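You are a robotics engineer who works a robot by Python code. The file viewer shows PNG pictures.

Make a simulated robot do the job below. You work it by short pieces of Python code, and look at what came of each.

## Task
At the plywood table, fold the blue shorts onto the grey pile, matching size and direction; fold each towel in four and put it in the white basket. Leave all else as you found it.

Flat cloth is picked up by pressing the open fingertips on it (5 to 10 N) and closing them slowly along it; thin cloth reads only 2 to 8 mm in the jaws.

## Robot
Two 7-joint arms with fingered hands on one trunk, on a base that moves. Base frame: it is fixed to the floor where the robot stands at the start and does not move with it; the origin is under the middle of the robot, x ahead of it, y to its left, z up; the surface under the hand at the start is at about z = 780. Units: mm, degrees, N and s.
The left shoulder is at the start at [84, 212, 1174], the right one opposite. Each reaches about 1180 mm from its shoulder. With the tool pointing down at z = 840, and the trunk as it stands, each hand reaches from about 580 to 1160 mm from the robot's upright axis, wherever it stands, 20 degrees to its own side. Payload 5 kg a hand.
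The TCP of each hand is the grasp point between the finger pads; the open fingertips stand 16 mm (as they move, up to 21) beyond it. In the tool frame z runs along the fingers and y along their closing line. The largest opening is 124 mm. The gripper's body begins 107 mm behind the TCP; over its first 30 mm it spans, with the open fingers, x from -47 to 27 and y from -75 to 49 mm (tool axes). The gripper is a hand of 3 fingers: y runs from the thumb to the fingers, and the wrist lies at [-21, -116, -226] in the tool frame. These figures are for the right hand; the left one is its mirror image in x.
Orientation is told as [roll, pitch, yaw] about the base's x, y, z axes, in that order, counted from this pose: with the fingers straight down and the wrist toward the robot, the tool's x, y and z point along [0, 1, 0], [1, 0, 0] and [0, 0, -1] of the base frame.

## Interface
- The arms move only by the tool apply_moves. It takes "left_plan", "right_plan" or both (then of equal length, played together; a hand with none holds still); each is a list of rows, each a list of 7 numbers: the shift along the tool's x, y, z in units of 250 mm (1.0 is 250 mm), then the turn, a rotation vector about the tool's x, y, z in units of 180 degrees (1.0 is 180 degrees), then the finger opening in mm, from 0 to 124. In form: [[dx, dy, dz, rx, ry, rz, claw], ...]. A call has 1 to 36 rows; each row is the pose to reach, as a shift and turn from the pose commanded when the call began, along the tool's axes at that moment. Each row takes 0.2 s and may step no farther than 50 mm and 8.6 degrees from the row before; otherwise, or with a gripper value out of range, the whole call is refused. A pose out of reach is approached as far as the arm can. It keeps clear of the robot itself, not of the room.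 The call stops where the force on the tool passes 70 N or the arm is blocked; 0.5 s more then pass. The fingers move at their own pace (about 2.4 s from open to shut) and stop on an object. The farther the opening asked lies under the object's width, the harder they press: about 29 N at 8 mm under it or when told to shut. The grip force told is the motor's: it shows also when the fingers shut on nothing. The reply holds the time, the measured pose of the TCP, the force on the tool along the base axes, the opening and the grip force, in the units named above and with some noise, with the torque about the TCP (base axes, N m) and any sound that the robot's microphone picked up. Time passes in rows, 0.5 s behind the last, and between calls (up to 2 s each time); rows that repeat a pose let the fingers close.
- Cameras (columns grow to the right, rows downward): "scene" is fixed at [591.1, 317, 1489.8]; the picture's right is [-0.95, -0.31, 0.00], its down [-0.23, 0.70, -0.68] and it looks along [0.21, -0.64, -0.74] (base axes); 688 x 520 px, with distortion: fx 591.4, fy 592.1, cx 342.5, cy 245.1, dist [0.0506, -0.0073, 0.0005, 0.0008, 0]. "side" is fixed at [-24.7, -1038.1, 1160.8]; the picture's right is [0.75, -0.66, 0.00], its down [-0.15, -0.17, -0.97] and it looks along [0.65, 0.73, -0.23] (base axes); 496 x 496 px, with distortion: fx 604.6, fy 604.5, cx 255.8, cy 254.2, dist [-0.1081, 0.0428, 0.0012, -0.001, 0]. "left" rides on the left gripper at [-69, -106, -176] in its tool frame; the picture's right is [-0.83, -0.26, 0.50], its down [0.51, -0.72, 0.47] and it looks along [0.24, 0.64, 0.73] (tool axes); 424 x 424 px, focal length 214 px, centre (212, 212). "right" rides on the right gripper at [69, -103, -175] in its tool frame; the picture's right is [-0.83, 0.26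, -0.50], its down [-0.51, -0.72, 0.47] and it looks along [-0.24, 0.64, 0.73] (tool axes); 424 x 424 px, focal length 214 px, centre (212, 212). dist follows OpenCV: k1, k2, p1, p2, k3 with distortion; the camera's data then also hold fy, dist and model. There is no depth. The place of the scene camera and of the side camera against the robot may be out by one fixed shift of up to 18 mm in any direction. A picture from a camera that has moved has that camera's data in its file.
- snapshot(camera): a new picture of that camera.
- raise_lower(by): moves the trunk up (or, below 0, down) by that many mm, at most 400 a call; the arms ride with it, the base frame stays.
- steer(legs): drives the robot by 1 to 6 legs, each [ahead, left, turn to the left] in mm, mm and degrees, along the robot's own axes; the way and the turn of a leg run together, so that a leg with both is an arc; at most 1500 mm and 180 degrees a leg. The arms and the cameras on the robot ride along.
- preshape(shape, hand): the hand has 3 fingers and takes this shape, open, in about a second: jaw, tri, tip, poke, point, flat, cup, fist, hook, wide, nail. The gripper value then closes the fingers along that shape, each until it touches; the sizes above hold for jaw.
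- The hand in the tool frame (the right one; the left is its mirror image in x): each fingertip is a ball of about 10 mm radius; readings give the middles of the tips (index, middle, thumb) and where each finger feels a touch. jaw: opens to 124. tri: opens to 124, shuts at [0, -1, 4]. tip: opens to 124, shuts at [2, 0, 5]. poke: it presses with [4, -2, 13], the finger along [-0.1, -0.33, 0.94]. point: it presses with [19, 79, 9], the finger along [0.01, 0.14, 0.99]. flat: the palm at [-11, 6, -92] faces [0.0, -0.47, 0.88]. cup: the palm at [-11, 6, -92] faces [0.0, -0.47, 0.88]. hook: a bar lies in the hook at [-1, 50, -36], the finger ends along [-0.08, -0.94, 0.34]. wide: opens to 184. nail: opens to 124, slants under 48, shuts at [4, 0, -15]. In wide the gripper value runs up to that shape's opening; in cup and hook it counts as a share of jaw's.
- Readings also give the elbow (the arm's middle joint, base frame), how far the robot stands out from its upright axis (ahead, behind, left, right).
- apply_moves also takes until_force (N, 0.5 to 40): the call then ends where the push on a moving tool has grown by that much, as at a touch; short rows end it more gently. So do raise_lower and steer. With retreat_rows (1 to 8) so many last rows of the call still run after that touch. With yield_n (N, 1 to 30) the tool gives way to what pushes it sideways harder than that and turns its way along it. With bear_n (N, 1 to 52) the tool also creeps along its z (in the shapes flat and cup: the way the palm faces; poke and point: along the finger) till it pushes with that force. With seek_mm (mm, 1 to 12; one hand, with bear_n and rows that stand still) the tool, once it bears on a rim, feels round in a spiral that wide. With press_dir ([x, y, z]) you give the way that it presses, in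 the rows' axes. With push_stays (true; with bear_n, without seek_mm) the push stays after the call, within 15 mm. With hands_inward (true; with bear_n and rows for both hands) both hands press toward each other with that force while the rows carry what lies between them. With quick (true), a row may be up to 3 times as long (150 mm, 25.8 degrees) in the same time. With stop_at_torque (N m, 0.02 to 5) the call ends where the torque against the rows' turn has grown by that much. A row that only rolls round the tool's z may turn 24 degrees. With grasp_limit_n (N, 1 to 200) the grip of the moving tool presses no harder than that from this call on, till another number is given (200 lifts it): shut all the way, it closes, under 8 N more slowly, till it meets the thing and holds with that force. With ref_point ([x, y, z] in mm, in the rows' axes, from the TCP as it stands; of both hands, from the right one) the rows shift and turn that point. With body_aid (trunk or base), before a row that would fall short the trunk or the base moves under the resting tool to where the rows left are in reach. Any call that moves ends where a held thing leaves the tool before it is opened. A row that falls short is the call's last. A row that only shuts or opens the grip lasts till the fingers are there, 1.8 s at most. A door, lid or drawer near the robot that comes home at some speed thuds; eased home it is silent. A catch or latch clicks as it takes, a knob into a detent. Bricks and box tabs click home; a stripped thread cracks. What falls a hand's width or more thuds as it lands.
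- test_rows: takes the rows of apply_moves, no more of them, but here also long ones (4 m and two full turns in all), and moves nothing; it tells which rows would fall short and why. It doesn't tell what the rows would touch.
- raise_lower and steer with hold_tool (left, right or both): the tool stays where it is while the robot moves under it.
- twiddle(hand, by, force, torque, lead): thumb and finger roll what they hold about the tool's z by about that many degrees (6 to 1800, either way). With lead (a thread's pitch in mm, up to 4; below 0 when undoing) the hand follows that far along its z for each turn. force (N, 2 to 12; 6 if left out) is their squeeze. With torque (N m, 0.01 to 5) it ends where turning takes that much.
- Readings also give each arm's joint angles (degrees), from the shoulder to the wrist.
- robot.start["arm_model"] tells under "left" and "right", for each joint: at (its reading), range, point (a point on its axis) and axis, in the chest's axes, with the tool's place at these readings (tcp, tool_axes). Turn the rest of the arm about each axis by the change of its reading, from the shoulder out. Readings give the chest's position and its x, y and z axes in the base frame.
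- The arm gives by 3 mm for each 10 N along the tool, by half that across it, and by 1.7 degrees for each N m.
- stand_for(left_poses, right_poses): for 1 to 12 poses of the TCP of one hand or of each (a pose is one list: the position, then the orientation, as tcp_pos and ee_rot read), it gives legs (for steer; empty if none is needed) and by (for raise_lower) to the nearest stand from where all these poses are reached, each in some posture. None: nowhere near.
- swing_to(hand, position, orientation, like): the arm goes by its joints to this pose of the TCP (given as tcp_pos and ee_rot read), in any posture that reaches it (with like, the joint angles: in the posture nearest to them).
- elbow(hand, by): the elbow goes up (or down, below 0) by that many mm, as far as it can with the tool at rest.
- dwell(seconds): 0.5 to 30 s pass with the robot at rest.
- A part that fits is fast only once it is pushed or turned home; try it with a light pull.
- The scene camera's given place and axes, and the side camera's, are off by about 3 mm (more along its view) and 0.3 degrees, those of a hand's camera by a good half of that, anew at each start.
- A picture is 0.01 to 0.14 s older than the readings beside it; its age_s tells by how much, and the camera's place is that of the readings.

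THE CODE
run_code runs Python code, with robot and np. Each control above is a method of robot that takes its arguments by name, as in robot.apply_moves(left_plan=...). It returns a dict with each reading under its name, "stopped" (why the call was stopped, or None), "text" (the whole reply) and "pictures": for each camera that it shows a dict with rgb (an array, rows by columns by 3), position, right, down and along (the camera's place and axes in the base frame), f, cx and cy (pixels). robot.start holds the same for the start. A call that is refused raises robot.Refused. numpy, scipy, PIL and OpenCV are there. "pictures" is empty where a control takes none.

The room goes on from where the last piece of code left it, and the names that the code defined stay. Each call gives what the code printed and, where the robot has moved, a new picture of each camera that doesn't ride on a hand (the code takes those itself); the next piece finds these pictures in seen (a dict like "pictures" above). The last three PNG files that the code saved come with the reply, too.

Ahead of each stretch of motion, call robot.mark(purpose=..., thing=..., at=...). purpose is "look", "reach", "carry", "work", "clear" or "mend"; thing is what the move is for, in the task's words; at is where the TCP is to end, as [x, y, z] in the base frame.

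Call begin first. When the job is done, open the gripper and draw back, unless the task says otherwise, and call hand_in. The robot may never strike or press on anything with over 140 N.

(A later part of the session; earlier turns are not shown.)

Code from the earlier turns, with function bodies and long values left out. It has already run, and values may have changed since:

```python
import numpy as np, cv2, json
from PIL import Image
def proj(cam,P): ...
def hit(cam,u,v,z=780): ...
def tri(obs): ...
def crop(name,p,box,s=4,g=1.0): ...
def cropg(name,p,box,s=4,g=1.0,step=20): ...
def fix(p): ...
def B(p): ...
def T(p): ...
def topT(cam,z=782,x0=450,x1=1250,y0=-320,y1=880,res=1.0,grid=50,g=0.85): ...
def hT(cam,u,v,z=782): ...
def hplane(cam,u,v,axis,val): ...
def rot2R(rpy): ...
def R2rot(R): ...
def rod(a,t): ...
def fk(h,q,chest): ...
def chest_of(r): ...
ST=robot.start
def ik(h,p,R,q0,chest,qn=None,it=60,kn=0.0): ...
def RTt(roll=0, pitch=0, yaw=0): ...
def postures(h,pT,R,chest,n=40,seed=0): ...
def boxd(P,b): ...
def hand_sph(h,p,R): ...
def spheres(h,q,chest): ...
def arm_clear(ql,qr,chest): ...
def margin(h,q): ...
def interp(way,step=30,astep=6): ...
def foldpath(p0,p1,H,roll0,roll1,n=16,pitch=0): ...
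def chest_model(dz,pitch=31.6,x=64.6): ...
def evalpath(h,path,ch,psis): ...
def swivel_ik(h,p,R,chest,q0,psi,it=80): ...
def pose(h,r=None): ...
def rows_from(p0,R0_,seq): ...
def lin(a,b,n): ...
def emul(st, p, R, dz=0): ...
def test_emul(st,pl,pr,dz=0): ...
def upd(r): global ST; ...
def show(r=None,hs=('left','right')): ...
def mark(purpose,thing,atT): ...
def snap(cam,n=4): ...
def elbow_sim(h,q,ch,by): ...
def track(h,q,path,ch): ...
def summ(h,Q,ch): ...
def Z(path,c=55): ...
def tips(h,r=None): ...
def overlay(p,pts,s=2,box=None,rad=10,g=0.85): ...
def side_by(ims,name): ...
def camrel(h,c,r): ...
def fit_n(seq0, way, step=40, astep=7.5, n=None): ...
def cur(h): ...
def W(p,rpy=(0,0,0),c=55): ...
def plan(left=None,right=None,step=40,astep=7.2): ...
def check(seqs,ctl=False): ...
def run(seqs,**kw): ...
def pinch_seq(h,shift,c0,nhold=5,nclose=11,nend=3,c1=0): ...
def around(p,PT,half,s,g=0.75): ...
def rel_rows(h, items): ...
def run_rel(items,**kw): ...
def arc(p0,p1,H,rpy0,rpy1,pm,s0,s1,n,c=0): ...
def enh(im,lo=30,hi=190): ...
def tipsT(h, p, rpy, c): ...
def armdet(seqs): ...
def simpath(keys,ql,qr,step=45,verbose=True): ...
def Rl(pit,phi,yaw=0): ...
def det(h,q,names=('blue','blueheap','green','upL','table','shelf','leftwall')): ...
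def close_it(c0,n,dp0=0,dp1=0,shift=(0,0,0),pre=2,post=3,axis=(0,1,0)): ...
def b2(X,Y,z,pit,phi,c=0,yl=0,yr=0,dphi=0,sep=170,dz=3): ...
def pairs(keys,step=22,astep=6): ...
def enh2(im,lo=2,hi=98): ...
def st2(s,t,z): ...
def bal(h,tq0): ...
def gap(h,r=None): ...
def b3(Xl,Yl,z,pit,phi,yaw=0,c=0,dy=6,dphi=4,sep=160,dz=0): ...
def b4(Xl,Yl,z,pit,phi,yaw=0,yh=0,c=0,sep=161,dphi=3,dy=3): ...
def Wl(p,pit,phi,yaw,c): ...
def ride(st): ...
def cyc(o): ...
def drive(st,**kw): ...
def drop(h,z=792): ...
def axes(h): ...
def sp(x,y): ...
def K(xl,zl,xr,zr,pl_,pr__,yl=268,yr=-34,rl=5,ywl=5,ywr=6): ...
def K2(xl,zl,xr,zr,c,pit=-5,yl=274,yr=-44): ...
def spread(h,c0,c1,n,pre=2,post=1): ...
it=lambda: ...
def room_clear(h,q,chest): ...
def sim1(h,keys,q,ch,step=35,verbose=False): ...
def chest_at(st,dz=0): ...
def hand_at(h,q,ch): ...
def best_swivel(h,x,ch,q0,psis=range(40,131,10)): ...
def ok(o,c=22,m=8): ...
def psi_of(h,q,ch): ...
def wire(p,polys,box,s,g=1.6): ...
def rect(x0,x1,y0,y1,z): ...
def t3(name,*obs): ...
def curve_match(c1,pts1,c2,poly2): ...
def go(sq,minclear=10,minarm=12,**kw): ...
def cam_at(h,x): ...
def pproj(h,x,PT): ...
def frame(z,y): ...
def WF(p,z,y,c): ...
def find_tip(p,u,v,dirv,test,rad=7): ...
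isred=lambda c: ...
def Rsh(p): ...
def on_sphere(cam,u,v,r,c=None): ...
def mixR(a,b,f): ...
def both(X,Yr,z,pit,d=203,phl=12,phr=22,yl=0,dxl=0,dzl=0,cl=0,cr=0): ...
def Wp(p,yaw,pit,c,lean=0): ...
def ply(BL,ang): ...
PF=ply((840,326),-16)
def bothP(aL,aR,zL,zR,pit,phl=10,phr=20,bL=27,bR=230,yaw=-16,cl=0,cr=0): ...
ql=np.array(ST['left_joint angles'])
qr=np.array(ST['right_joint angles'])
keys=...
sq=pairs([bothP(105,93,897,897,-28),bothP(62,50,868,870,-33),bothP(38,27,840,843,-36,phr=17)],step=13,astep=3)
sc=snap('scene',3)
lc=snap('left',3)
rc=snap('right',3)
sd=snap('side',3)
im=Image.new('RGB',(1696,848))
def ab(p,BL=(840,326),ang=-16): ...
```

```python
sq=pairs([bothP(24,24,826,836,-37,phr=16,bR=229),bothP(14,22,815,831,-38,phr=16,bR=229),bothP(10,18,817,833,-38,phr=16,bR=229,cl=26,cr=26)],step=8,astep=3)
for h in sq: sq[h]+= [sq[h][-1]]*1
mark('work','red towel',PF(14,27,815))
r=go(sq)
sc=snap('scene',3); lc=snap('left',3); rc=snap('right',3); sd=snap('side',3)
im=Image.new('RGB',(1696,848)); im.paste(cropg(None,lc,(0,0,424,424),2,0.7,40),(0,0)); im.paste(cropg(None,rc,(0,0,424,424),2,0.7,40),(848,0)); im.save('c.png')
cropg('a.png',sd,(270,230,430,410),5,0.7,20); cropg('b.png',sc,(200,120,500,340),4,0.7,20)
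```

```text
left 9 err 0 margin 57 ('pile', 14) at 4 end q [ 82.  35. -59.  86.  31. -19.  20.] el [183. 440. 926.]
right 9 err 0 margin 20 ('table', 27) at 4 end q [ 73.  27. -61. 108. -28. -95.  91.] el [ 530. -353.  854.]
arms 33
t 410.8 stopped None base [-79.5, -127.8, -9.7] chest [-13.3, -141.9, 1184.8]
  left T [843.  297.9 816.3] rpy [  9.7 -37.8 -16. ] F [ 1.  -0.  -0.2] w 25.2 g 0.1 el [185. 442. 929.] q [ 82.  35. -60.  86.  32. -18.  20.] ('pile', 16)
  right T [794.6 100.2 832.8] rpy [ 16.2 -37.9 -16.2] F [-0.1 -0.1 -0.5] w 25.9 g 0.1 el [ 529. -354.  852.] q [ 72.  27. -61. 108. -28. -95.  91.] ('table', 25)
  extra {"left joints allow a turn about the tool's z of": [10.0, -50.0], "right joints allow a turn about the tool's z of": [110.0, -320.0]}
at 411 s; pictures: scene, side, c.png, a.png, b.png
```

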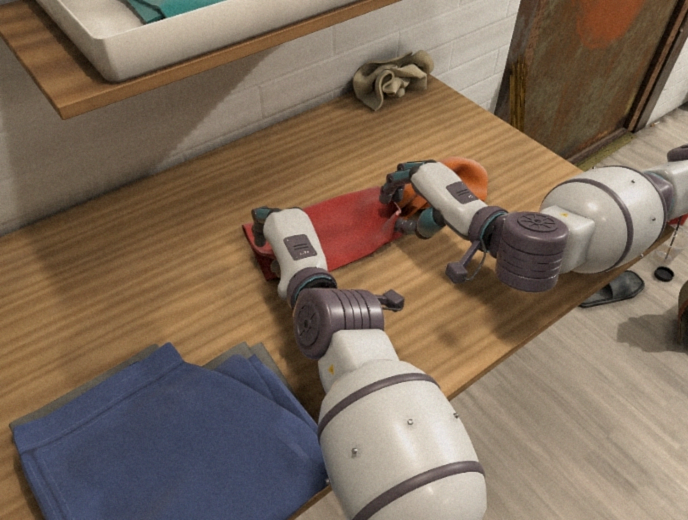

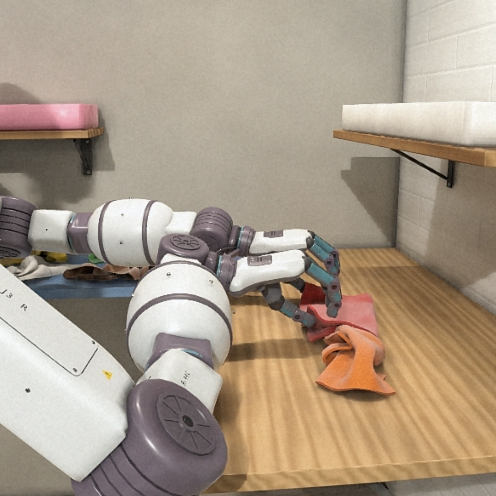

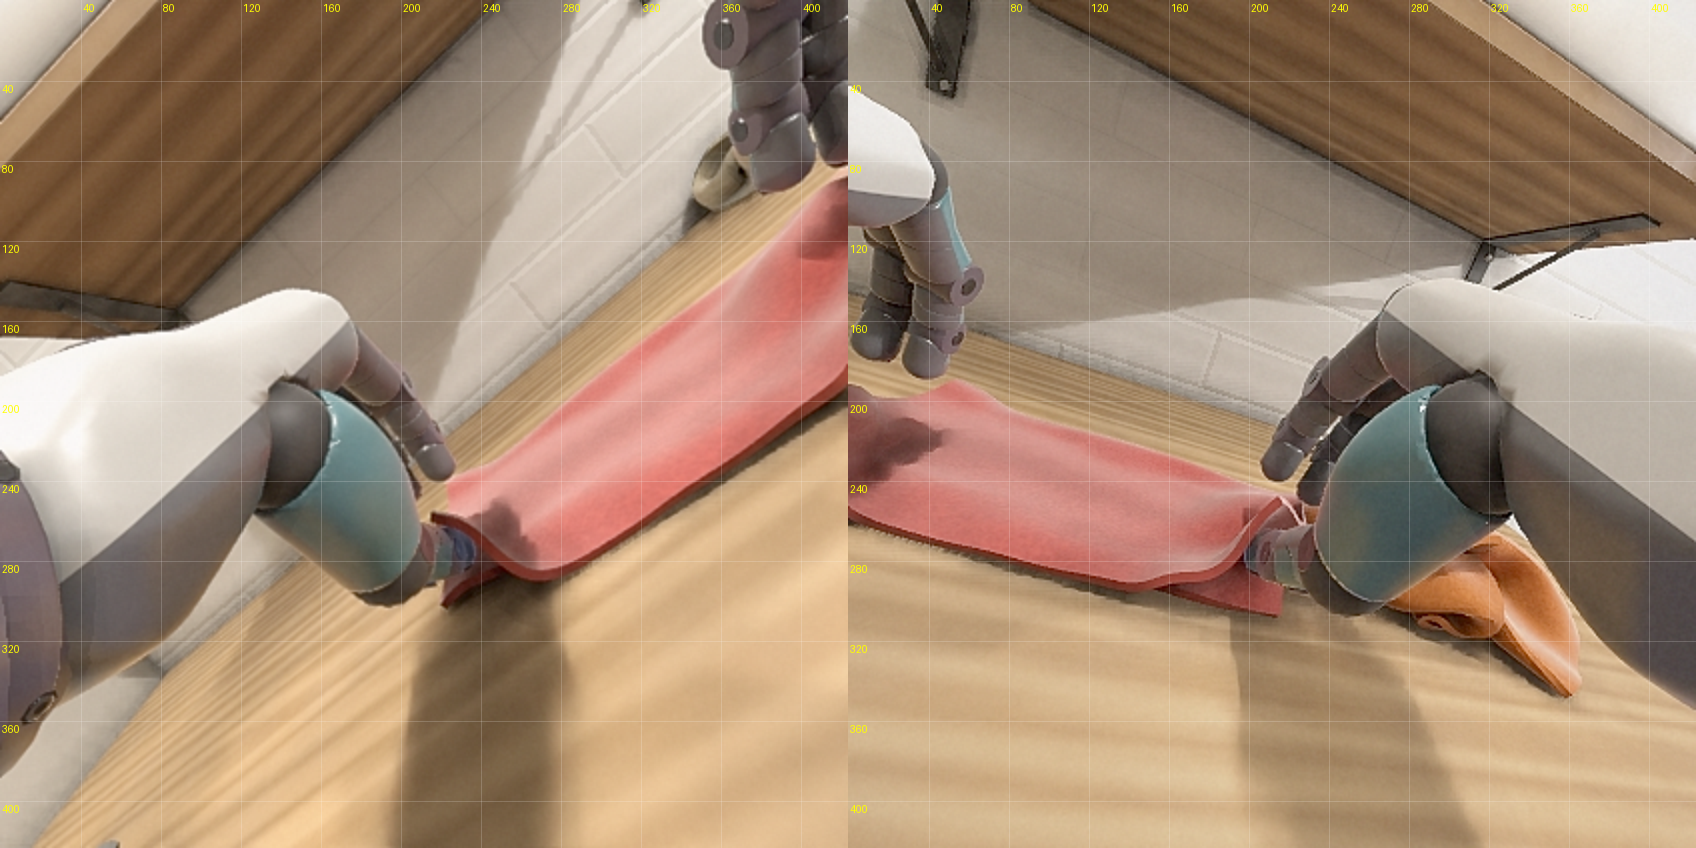

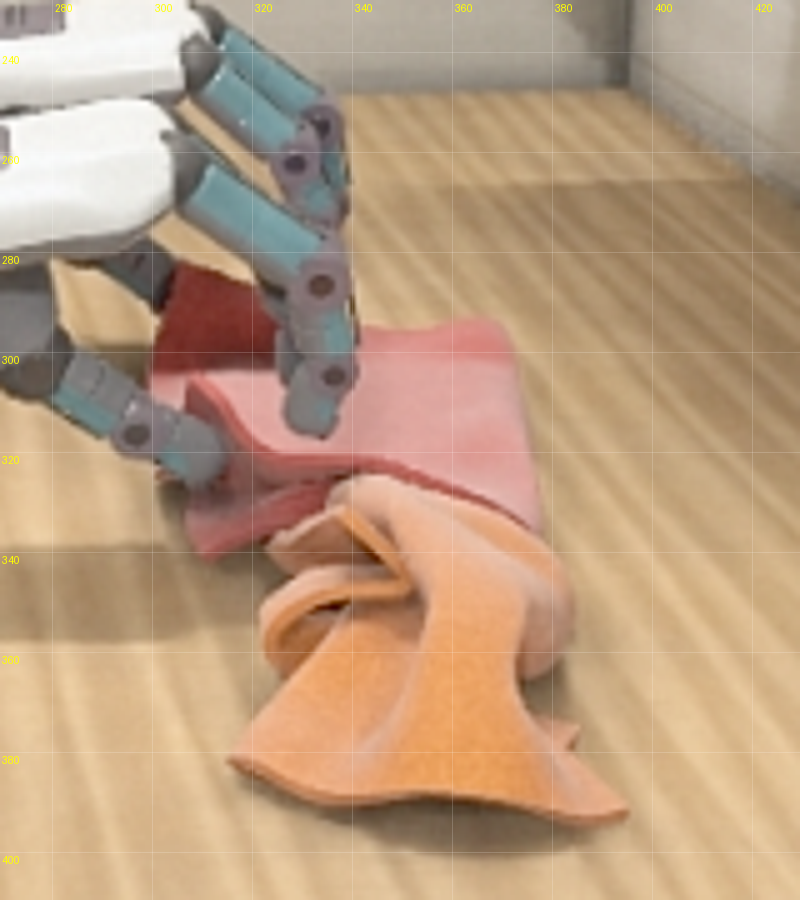

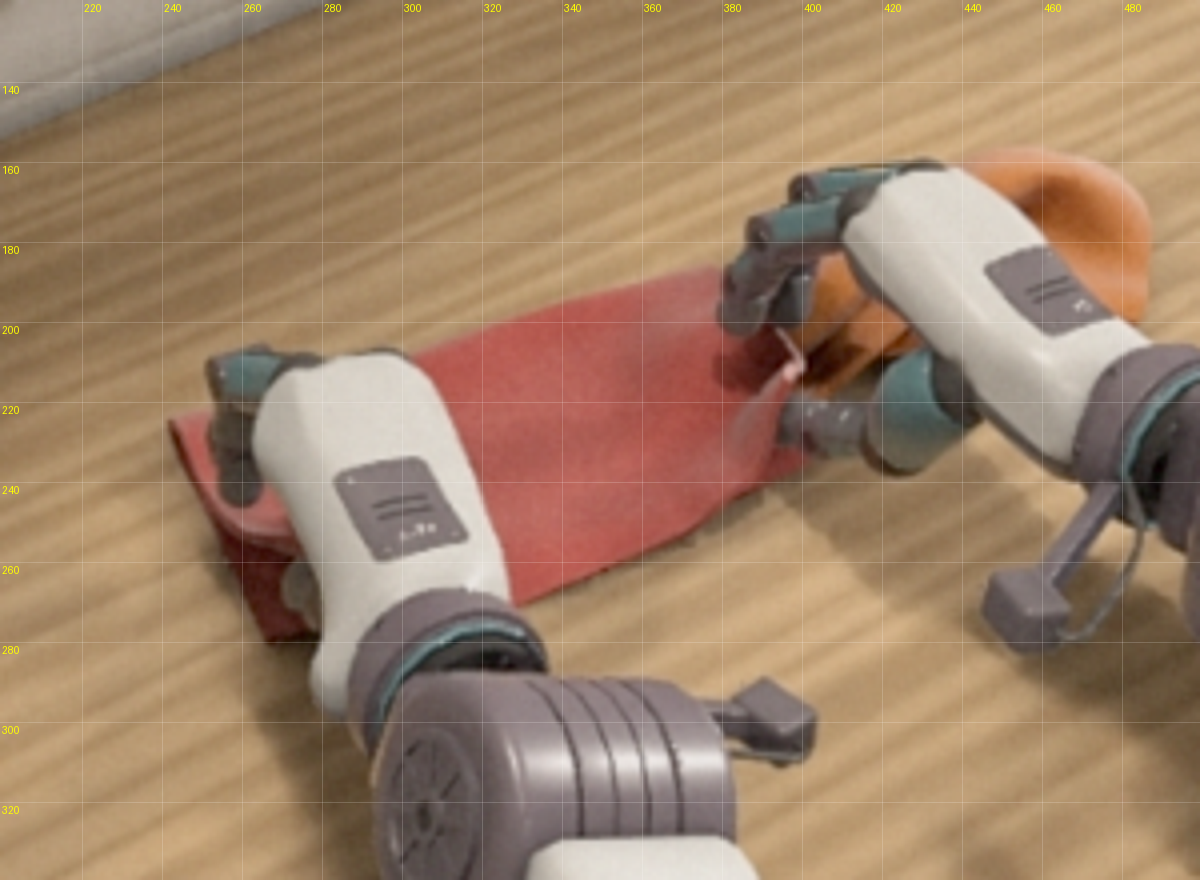

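```python
k1=bothP(-28,-20,819,833,-37,phr=16,bR=229,cl=30,cr=30)
k2=(Wl((775,270,875),-28,6,-14,40),Wl((735,50,885),-26,8,-10,40))
k3=(Wl((765,215,905),-15,0,-10,45),Wl((735,-70,905),-12,0,0,45))
sq=pairs([k1,k2,k3],step=22,astep=5)
mark('clear','red towel',(735,-70,905))
r=go(sq)
sc=snap('scene',4); lc=snap('left',4); rc=snap('right',4); sd=snap('side',4)
im=Image.new('RGB',(1696,848)); im.paste(cropg(None,lc,(0,0,424,424),2,0.7,40),(0,0)); im.paste(cropg(None,rc,(0,0,424,424),2,0.7,40),(848,0)); im.save('c.png')
cropg('a.png',sd,(270,270,430,410),6,0.7,10); cropg('b.png',sc,(200,120,500,340),4,0.7,20)
```

```text
left 12 err 0 margin 42 ('pile', 23) at 0 end q [ 94.  37. -63. 101.  49. -55.  26.] el [ 216.  466. 1004.]
right 12 err 0 margin 7 ('table', 19) at 1 end q [  70.   44.  -40.  129.   15. -107.   68.] el [ 533. -489.  910.]
arms 33
t 413.7 stopped None base [-79.6, -127.9, -9.6] chest [-13.3, -142.2, 1184.0]
  left T [764.3 214.5 905.8] rpy [  0.  -15.3  -9.7] F [ 0.1 -0.  -0.2] w 44.4 g 0.1 el [ 216.  466. 1002.] q [ 94.  37. -63. 102.  49. -55.  27.] ('upL', 56)
  right T [734.9 -70.2 905.2] rpy [ -0.3 -11.9   0.1] F [-0.  -0.1 -0.7] w 44.0 g 0.1 el [ 536. -490.  914.] q [  71.   44.  -41.  129.   15. -107.   68.] ('table', 144)
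  extra {"left joints allow a turn about the tool's z of": [190.0, -90.0], "right joints allow a turn about the tool's z of": [10.0, -260.0]}
at 414 s; pictures: scene, side, c.png, a.png, b.png
```

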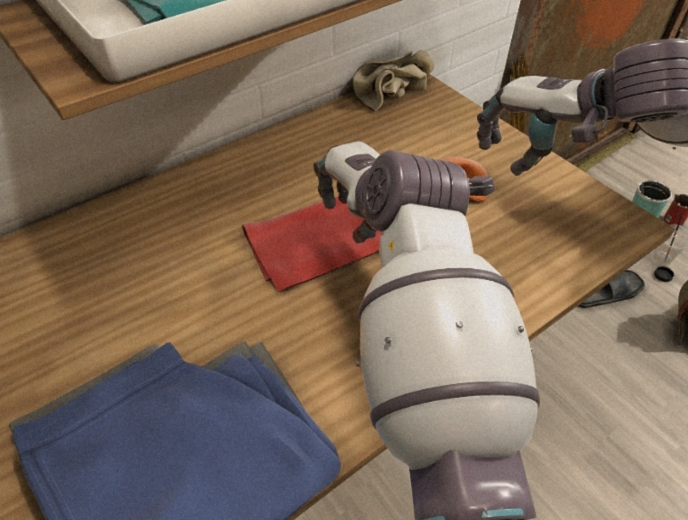

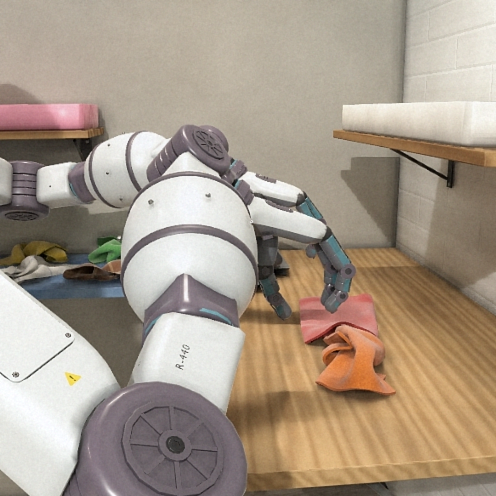

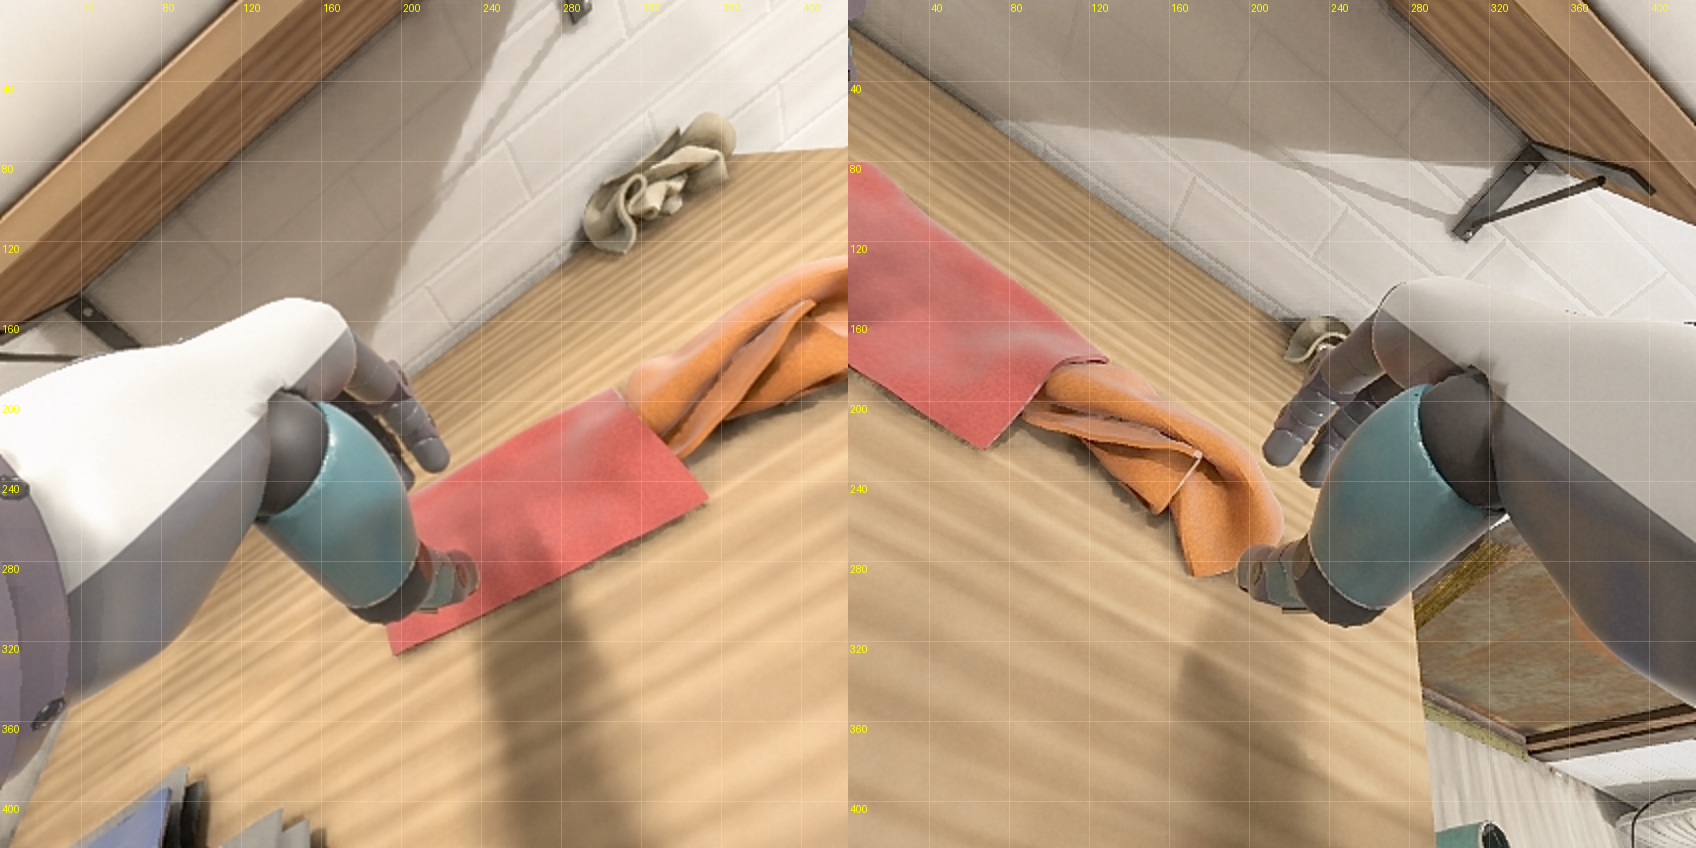

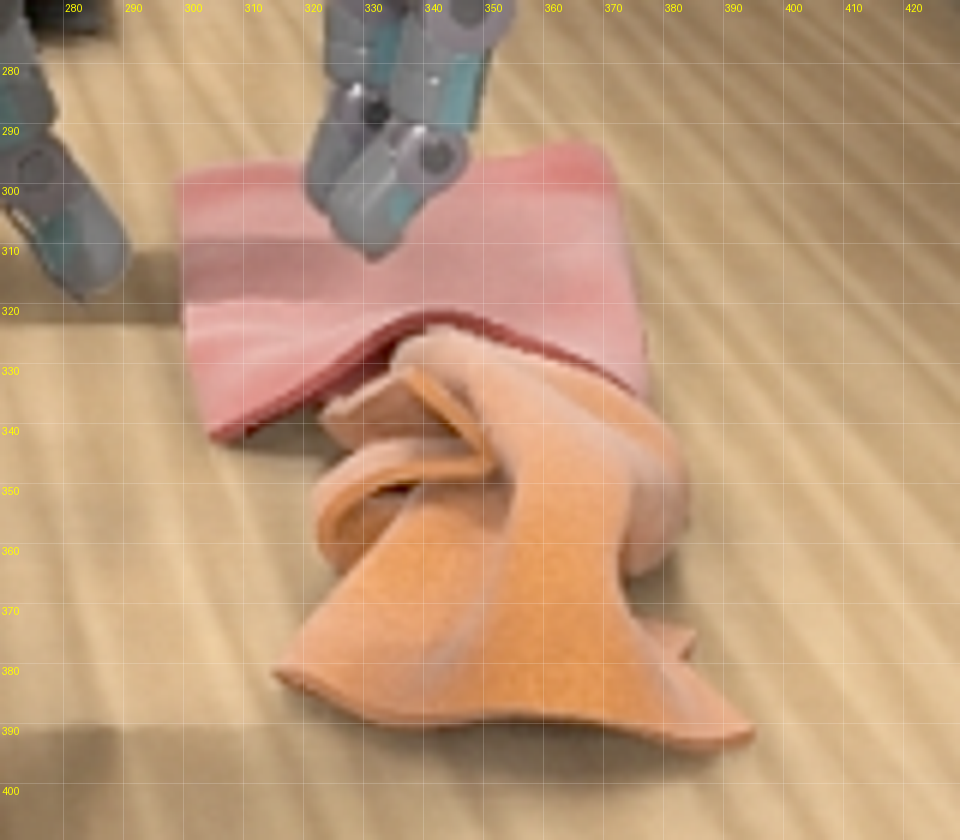

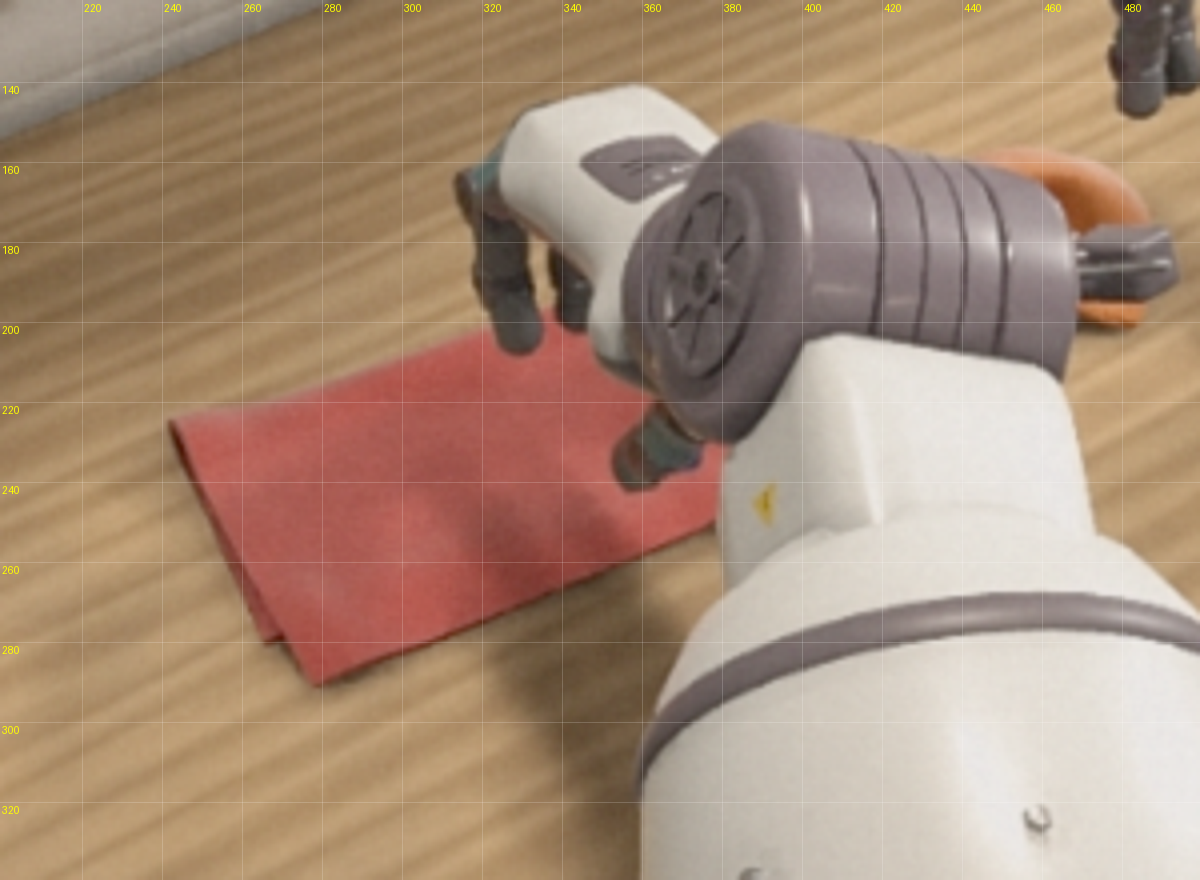

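```python
print('top-left',ab(hT(sc,279,291,786)),'bot-left',ab(hT(sc,266,280,784)),'top edge',ab(hT(sc,378,250,786)),'fold',ab(hT(sc,242,225,800)),ab(hT(sc,330,199,795)))
print('lc',ab(hT(lc,197,327,785)),ab(hT(lc,353,248,787)),ab(hT(lc,307,194,795)),'rc',ab(hT(rc,68,224,786)),ab(hT(rc,129,180,795)))
cropg('a.png',rc,(70,160,240,305),7,0.7,10); cropg('b.png',lc,(295,110,424,260),8,0.7,10)
print(T(rc['position']),T(lc['position']))
```

```text
top-left [-33.   9. 786.] bot-left [ -3.  -4. 784.] top edge [-10. 184. 786.] fold [112. -10. 800.] [123. 150. 795.]
lc [-44.  18. 785.] [-12. 253. 787.] [105. 242. 795.] rc [ -3. 257. 786.] [117. 242. 795.]
[ 597.9    2.4 1047. ] [ 603.1  171.9 1048.9]
at 414 s; pictures: a.png, b.png
```

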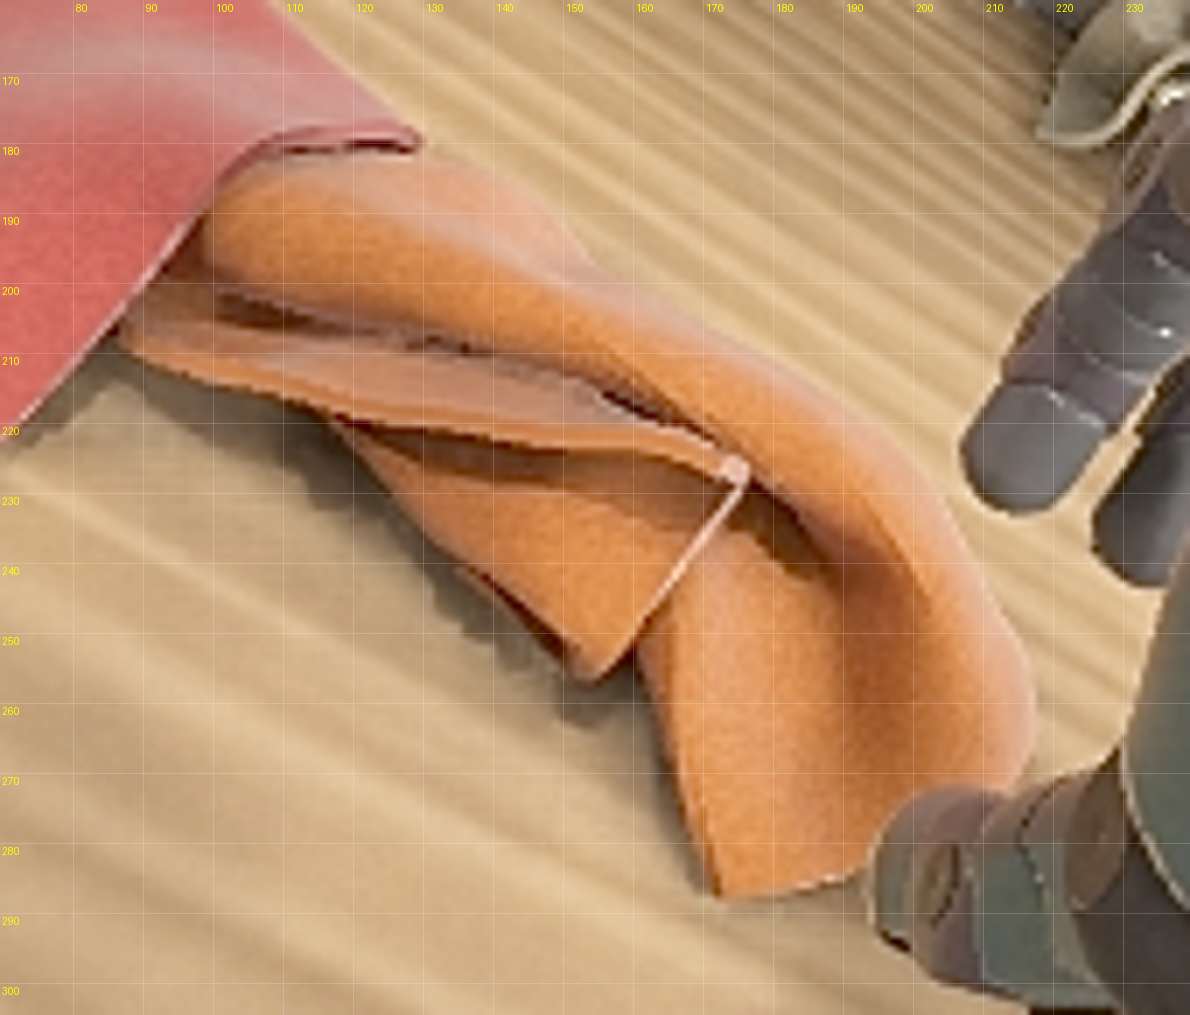

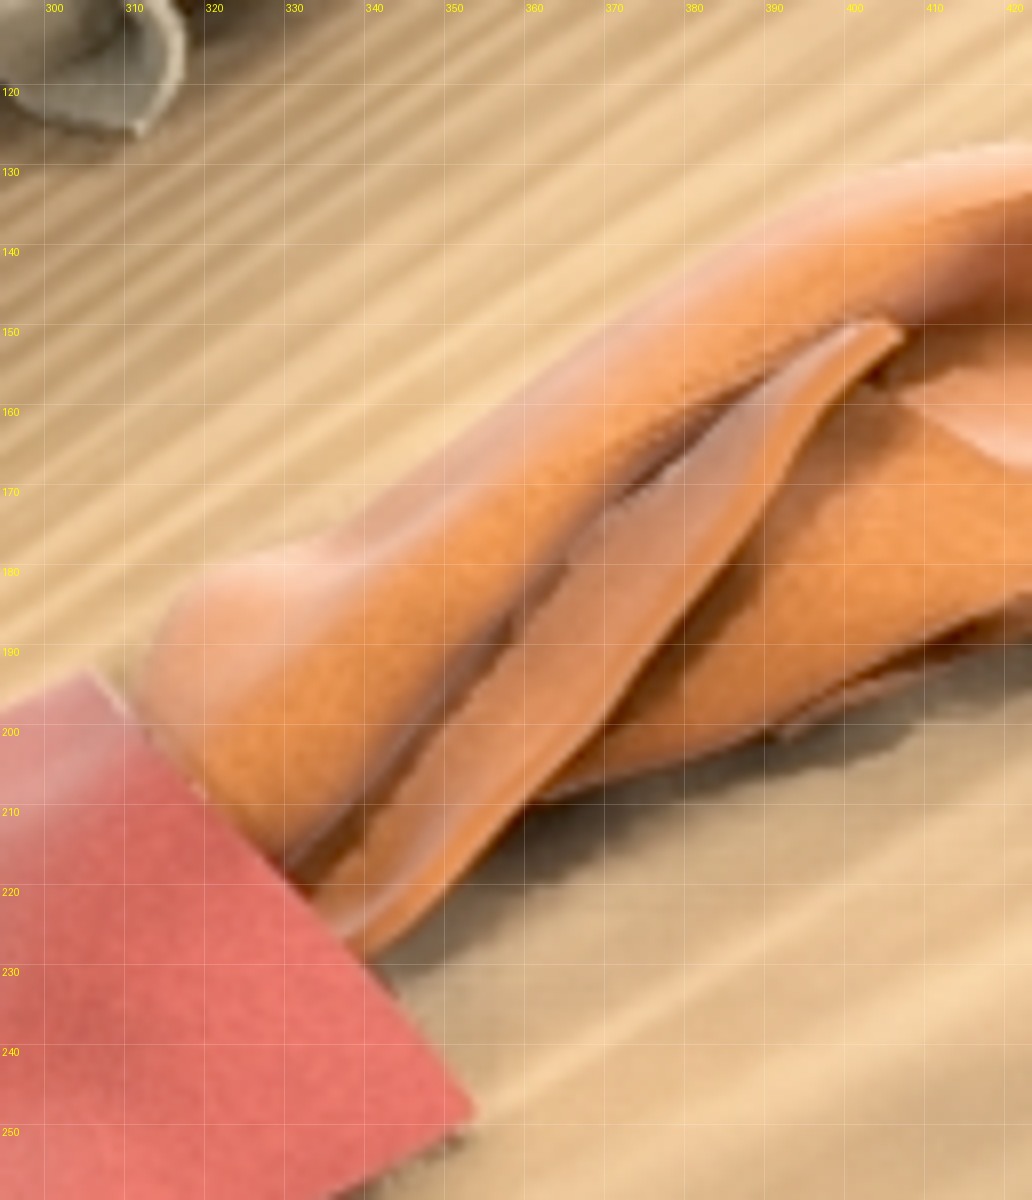

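```python
C2=t3('C2',(rc,175,227),(lc,406.5,151),(sd,351.5,347))
t3('C2 rl',(rc,175,227),(lc,406.5,151)); t3('C2 rs',(rc,175,227),(sd,351.5,347))
t3('front fold',(rc,154,257),(sd,322,357))
t3('edge mid',(rc,130,222),(lc,381,185)); t3('edge start',(rc,88,209),(lc,340,229)); 
C3=t3('C3',(rc,172,288),(sd,315,382)); print(hT(rc,172,288,784))
print('tip',hT(lc,391,201,784),hT(rc,135,240,784))
print('back tip',hT(sd,385,376,784),'back fold',hT(sd,395,392,790))
t3('hump',(rc,102,183),(sd,341,322))
cropg('a.png',sc,(440,140,500,215),10,0.7,10)
```

```text
C2 [812. -40. 823.] [[np.float64(1.0), np.float64(3.7)], [np.float64(-7.2), np.float64(-1.4)], [np.float64(-2.2), np.float64(0.1)]]
C2 rl [799. -34. 834.] [[np.float64(-2.1), np.float64(2.9)], [np.float64(-2.7), np.float64(-3.1)]]
C2 rs [817. -37. 822.] [[np.float64(-0.2), np.float64(0.5)], [np.float64(0.4), np.float64(-0.4)]]
front fold [771. -31. 804.] [[np.float64(0.5), np.float64(-1.1)], [np.float64(-0.8), np.float64(0.6)]]
edge mid [782.  18. 826.] [[np.float64(-0.4), np.float64(0.6)], [np.float64(-0.5), np.float64(-0.6)]]
edge start [795.  76. 787.] [[np.float64(-1.8), np.float64(2.2)], [np.float64(-1.8), np.float64(-2.3)]]
C3 [752. -74. 784.] [[np.float64(0.0), np.float64(-0.1)], [np.float64(-0.0), np.float64(0.0)]]
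[752.4 -73.7 784. ]
tip [784.3   6.2 784. ] [793.3   1.5 784. ]
back tip [861.9 -66.5 784. ] back fold [ 854.7 -131.9  790. ]
hump [828.  79. 818.] [[np.float64(0.8), np.float64(-1.3)], [np.float64(-0.8), np.float64(0.9)]]
at 414 s; pictures: a.png
```

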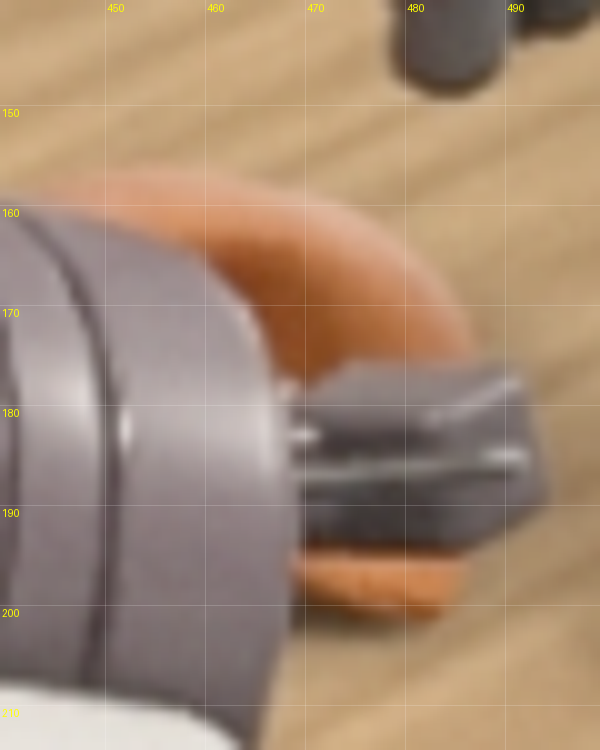

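```python
rc=snap('right',10); sd=snap('side',10)
cropg('a.png',rc,(115,205,220,300),11,0.8,0); cropg('b.png',sd,(305,320,402,402),11,0.8,0)
for u,v,z in [(172,288,786),(166,270,790),(161,250,795),(190,285,786)]: print(hT(rc,u,v,z).round())
for u,v in [(172,288),(166,270),(161,250)]:
    print(curve_match(rc,[(u,v)],sd,[(315,382),(327,366),(339,351)]))
```

```text
[751. -73. 786.]
[769. -55. 790.]
[791. -37. 795.]
[768. -97. 786.]
(172, 288) [752. -74. 784.] 0.1
[array([752.4, -73.6, 784.2])]
(166, 270) [768. -55. 792.] 0.3
[array([768.2, -55. , 791.6])]
(161, 250) [786. -36. 801.] 0.3
[array([786.4, -35.6, 801.2])]
at 414 s; pictures: a.png, b.png
```

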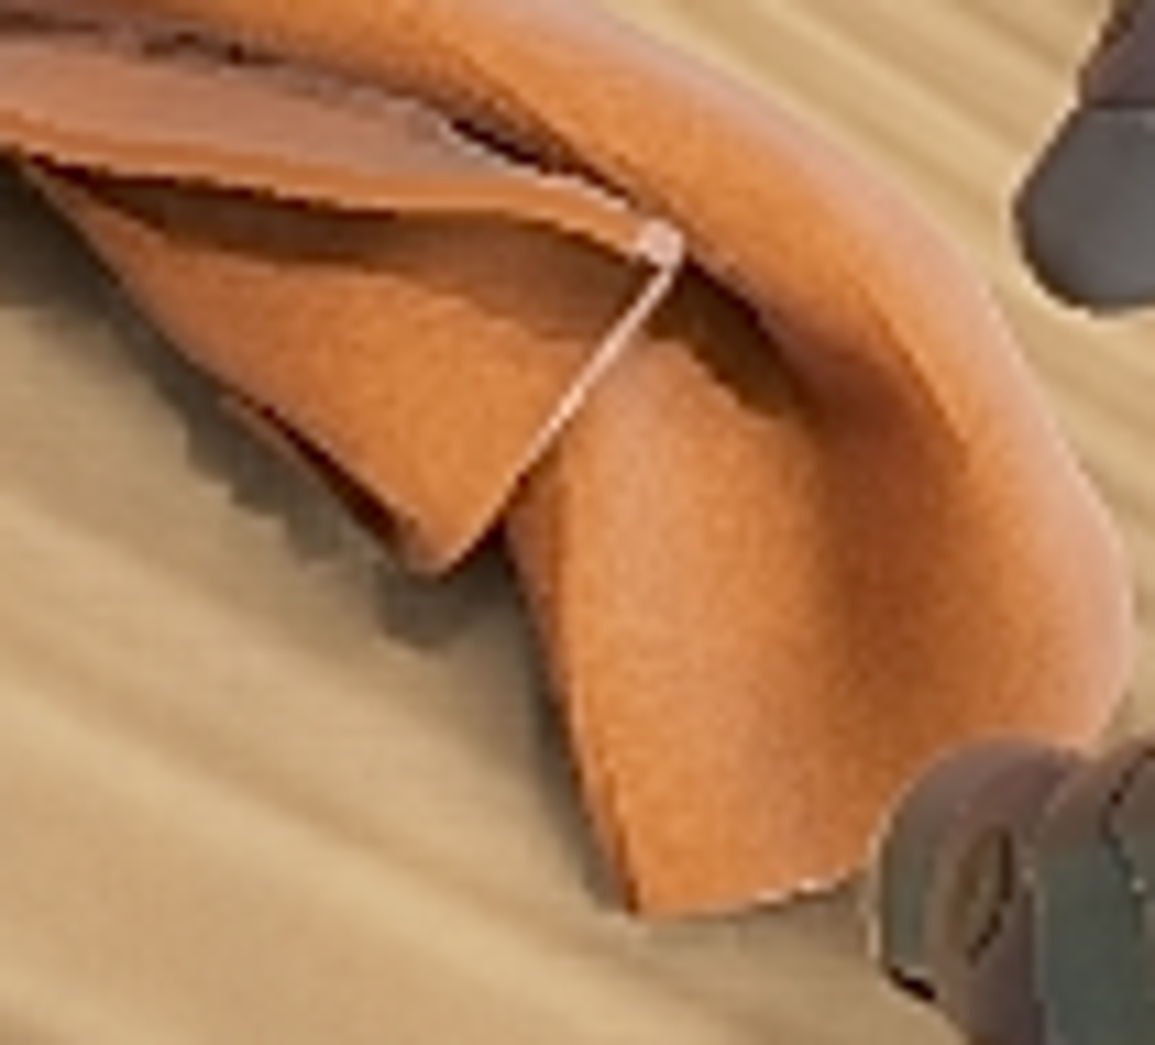

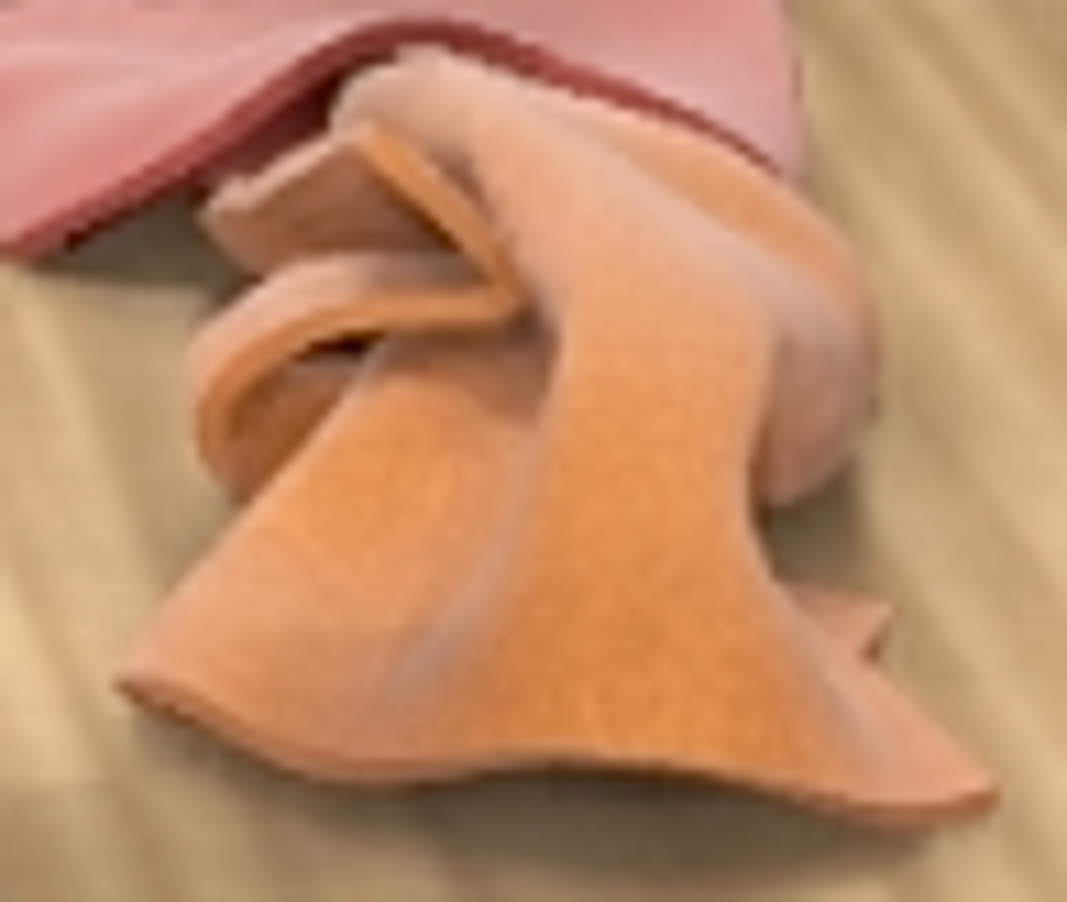

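```python
print('lip'); P=curve_match(rc,[(174,226),(165,221.5),(150,221),(130,220),(115,216),(100,212),(89,208)],sd,[(352,347),(337.5,331.5),(330,335),(324,339)])
lc=snap('left',8)
print('in lc',proj(lc,B(np.array(P))).round())
print('lip by lc+sd'); P3=curve_match(lc,[(406,151),(398,157),(390,170),(381,185),(368,200),(352,217),(340,228)],sd,[(352,347),(337.5,331.5),(330,335),(324,339)])
print('right edge'); P=curve_match(rc,[(174,230),(168,238),(162,247),(155,256)],sd,[(352,348),(338,348),(330,350),(325,354),(323,359)])
print('valley'); P=curve_match(rc,[(172,222),(160,215),(140,209),(120,205)],lc,[(402,149),(390,156),(375,168),(362,181),(345,203),(332,219)])
cropg('a.png',lc,(340,120,424,215),12,0.8,10)
```

```text
lip
(174, 226) [795. -31. 846.] 0.4
(165, 221.5) [798. -19. 841.] 0.6
(150, 221) [796.  -2. 831.] 0.0
(130, 220) [792.  20. 818.] 0.0
(115, 216) [794.  40. 808.] 0.2
(100, 212) [796.  59. 798.] 0.0
(89, 208) [799.  75. 791.] 0.6
in lc [[405. 142.]
 [393. 151.]
 [384. 167.]
 [372. 187.]
 [359. 201.]
 [346. 214.]
 [336. 223.]]
lip by lc+sd
(406, 151) [789. -25. 839.] 0.2
(398, 157) [791. -17. 836.] 0.0
(390, 170) [789.  -3. 828.] 0.1
(381, 185) [787.  13. 818.] 0.2
(368, 200) [789.  33. 808.] 1.6
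(352, 217) [793.  57. 797.] 4.9
(340, 228) [796.  76. 789.] 6.0
right edge
(174, 230) [813. -38. 820.] 0.2
(168, 238) [795. -35. 820.] 0.0
(162, 247) [781. -33. 814.] 0.0
(155, 256) [773. -32. 801.] 0.6
valley
(172, 222) [816. -29. 824.] 5.8
(160, 215) [795.  -8. 846.] 5.5
(140, 209) [770.  15. 869.] 0.0
(120, 205) [790.  39. 836.] 0.0
at 414 s; pictures: a.png
```

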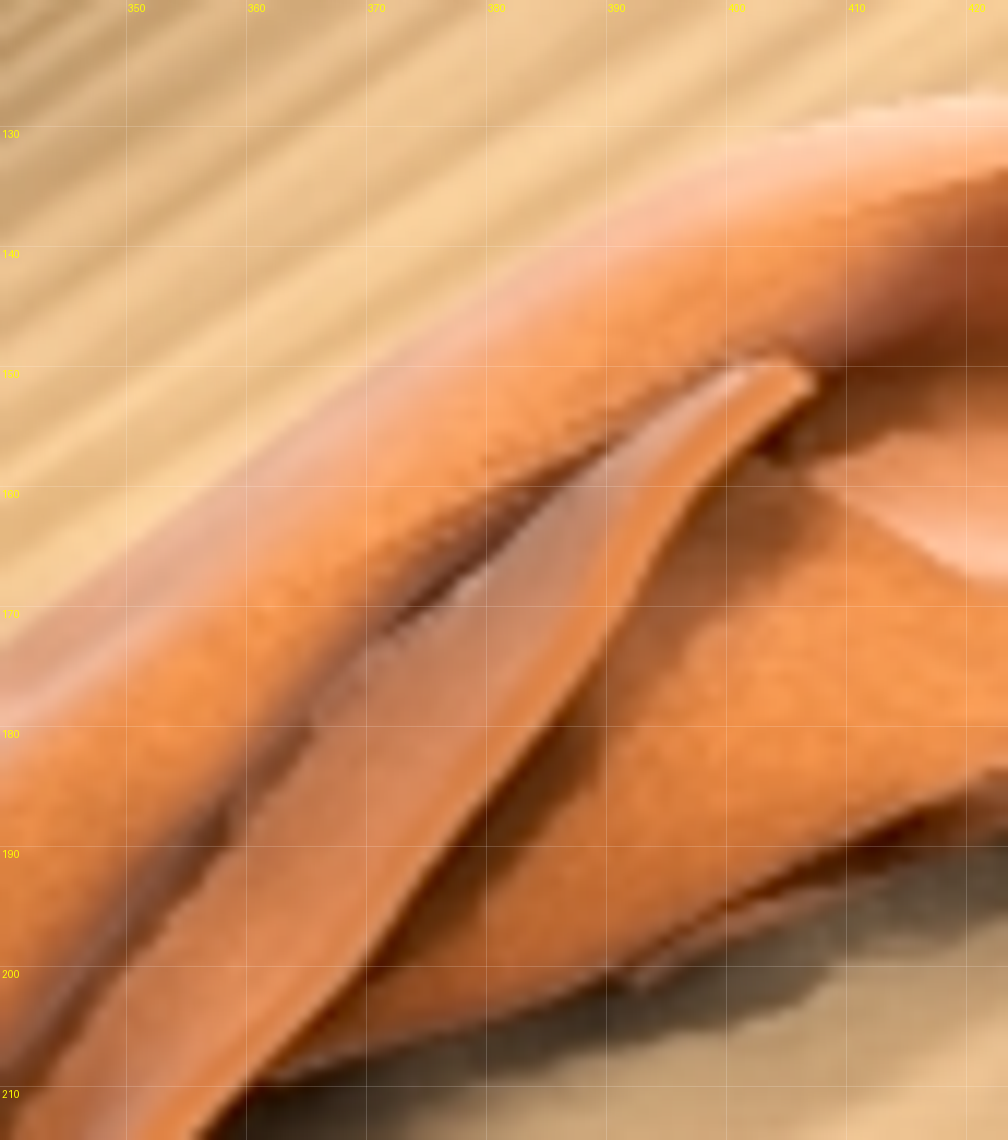

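```python
ch=chest_of(ST); ql=np.array(ST['left_joint angles']); qr=np.array(ST['right_joint angles'])
lc0=lc
Rg=Rl(-30,-12,8); print(T(Rg[:,1]),T(Rg[:,2]))
zt=T(Rg[:,2])
G=np.array([797,-16,826.])
keys=[(cur('left'),cur('right')),(Wl((760,100,900),-22,-6,0,35),Wl((775,-180,905),-16,10,0,45)),((B(G-55*zt),Rg,24),Wl((800,-240,900),-18,14,0,45)),((B(G),Rg,24),Wl((800,-240,900),-18,14,0,45))]
QL,QR=simpath(keys,ql,qr,step=25); print(QL[-1].round())
```

```text
[0.9 0.1 0.5] [ 0.5 -0.1 -0.8]
 L 0 margin 33 ('upL', 56) at 0 end q [ 77.  16. -65. 104.  -0. -58.  63.] el [263. 314. 854.]
 R 0 margin 8 ('table', 145) at 0 end q [ 39.  77. -16. 129.  25. -61.  82.] el [ 418. -707. 1061.]
 arms 112 keys [0, 4, 8, 10]
    [764. 214. 906.] [ 215.  466. 1002.] ('upL', 56) [ 536. -490.  914.] ('table', 145) [  71.   44.  -41.  129.   15. -107.   68.]
    [760. 100. 900.] [241. 417. 942.] ('blueheap', 68) [ 457. -645.  980.] ('shelf', 149) [ 53.  64. -25. 132.  23. -80.  75.]
    [769.  -8. 873.] [260. 334. 868.] ('blue', 87) [ 418. -707. 1061.] ('shelf', 169) [ 39.  77. -16. 129.  25. -61.  82.]
    [797. -16. 826.] [263. 314. 854.] ('table', 73) [ 418. -707. 1061.] ('shelf', 169) [ 39.  77. -16. 129.  25. -61.  82.]
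[ 77.  16. -65. 104.  -0. -58.  63.]
at 414 s; pictures: none, as the robot has not moved
```

```python
RW=Wl((800,-185,905),-18,6,0,45)
sq=pairs([(Wl((760,100,900),-22,-6,0,35),Wl((775,-150,905),-16,4,0,45)),((B(G-50*zt),Rg,26),RW)],step=24,astep=5)
mark('reach','orange towel',G-50*zt)
r=go(sq)
sc=snap('scene',4); lc=snap('left',6); rc=snap('right',4); sd=snap('side',4)
im=Image.new('RGB',(1696,848)); im.paste(cropg(None,lc,(0,0,424,424),2,0.7,40),(0,0)); im.paste(cropg(None,rc,(0,0,424,424),2,0.7,40),(848,0)); im.save('c.png')
cropg('a.png',sd,(270,270,430,410),6,0.7,10); cropg('b.png',lc,(150,190,300,340),7,0.7,10)
print(proj(lc,B(np.array([[789,-25,839.],[795,-31,846]]))))
```

```text
left 10 err 0 margin 33 ('blueheap', 66) at 5 end q [ 78.  18. -63. 110.   3. -63.  62.] el [260. 331. 865.]
right 10 err 0 margin 11 ('shelf', 133) at 8 end q [ 57.  63. -28. 129.  20. -81.  72.] el [ 470. -633.  977.]
arms 51
t 416.2 stopped None base [-79.6, -127.9, -9.6] chest [-13.4, -142.0, 1185.4]
  left T [770.9  -9.8 868.4] rpy [-12.1 -29.7   7.7] F [ 0.8 -0.1  0.7] w 25.9 g 0.0 el [260. 332. 866.] q [ 78.  18. -63. 110.   3. -62.  62.] ('blue', 89)
  right T [ 800.9 -184.5  905.3] rpy [  6.  -17.8  -0.1] F [-0.   0.2 -0.3] w 44.0 g 0.0 el [ 470. -630.  974.] q [ 57.  62. -28. 129.  20. -82.  71.] ('shelf', 132)
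  extra {"left joints allow a turn about the tool's z of": [70.0, -60.0], "right joints allow a turn about the tool's z of": [40.0, -250.0]}
[[239.4 259.5]
 [241.9 249.8]]
at 416 s; pictures: scene, side, c.png, a.png, b.png
```

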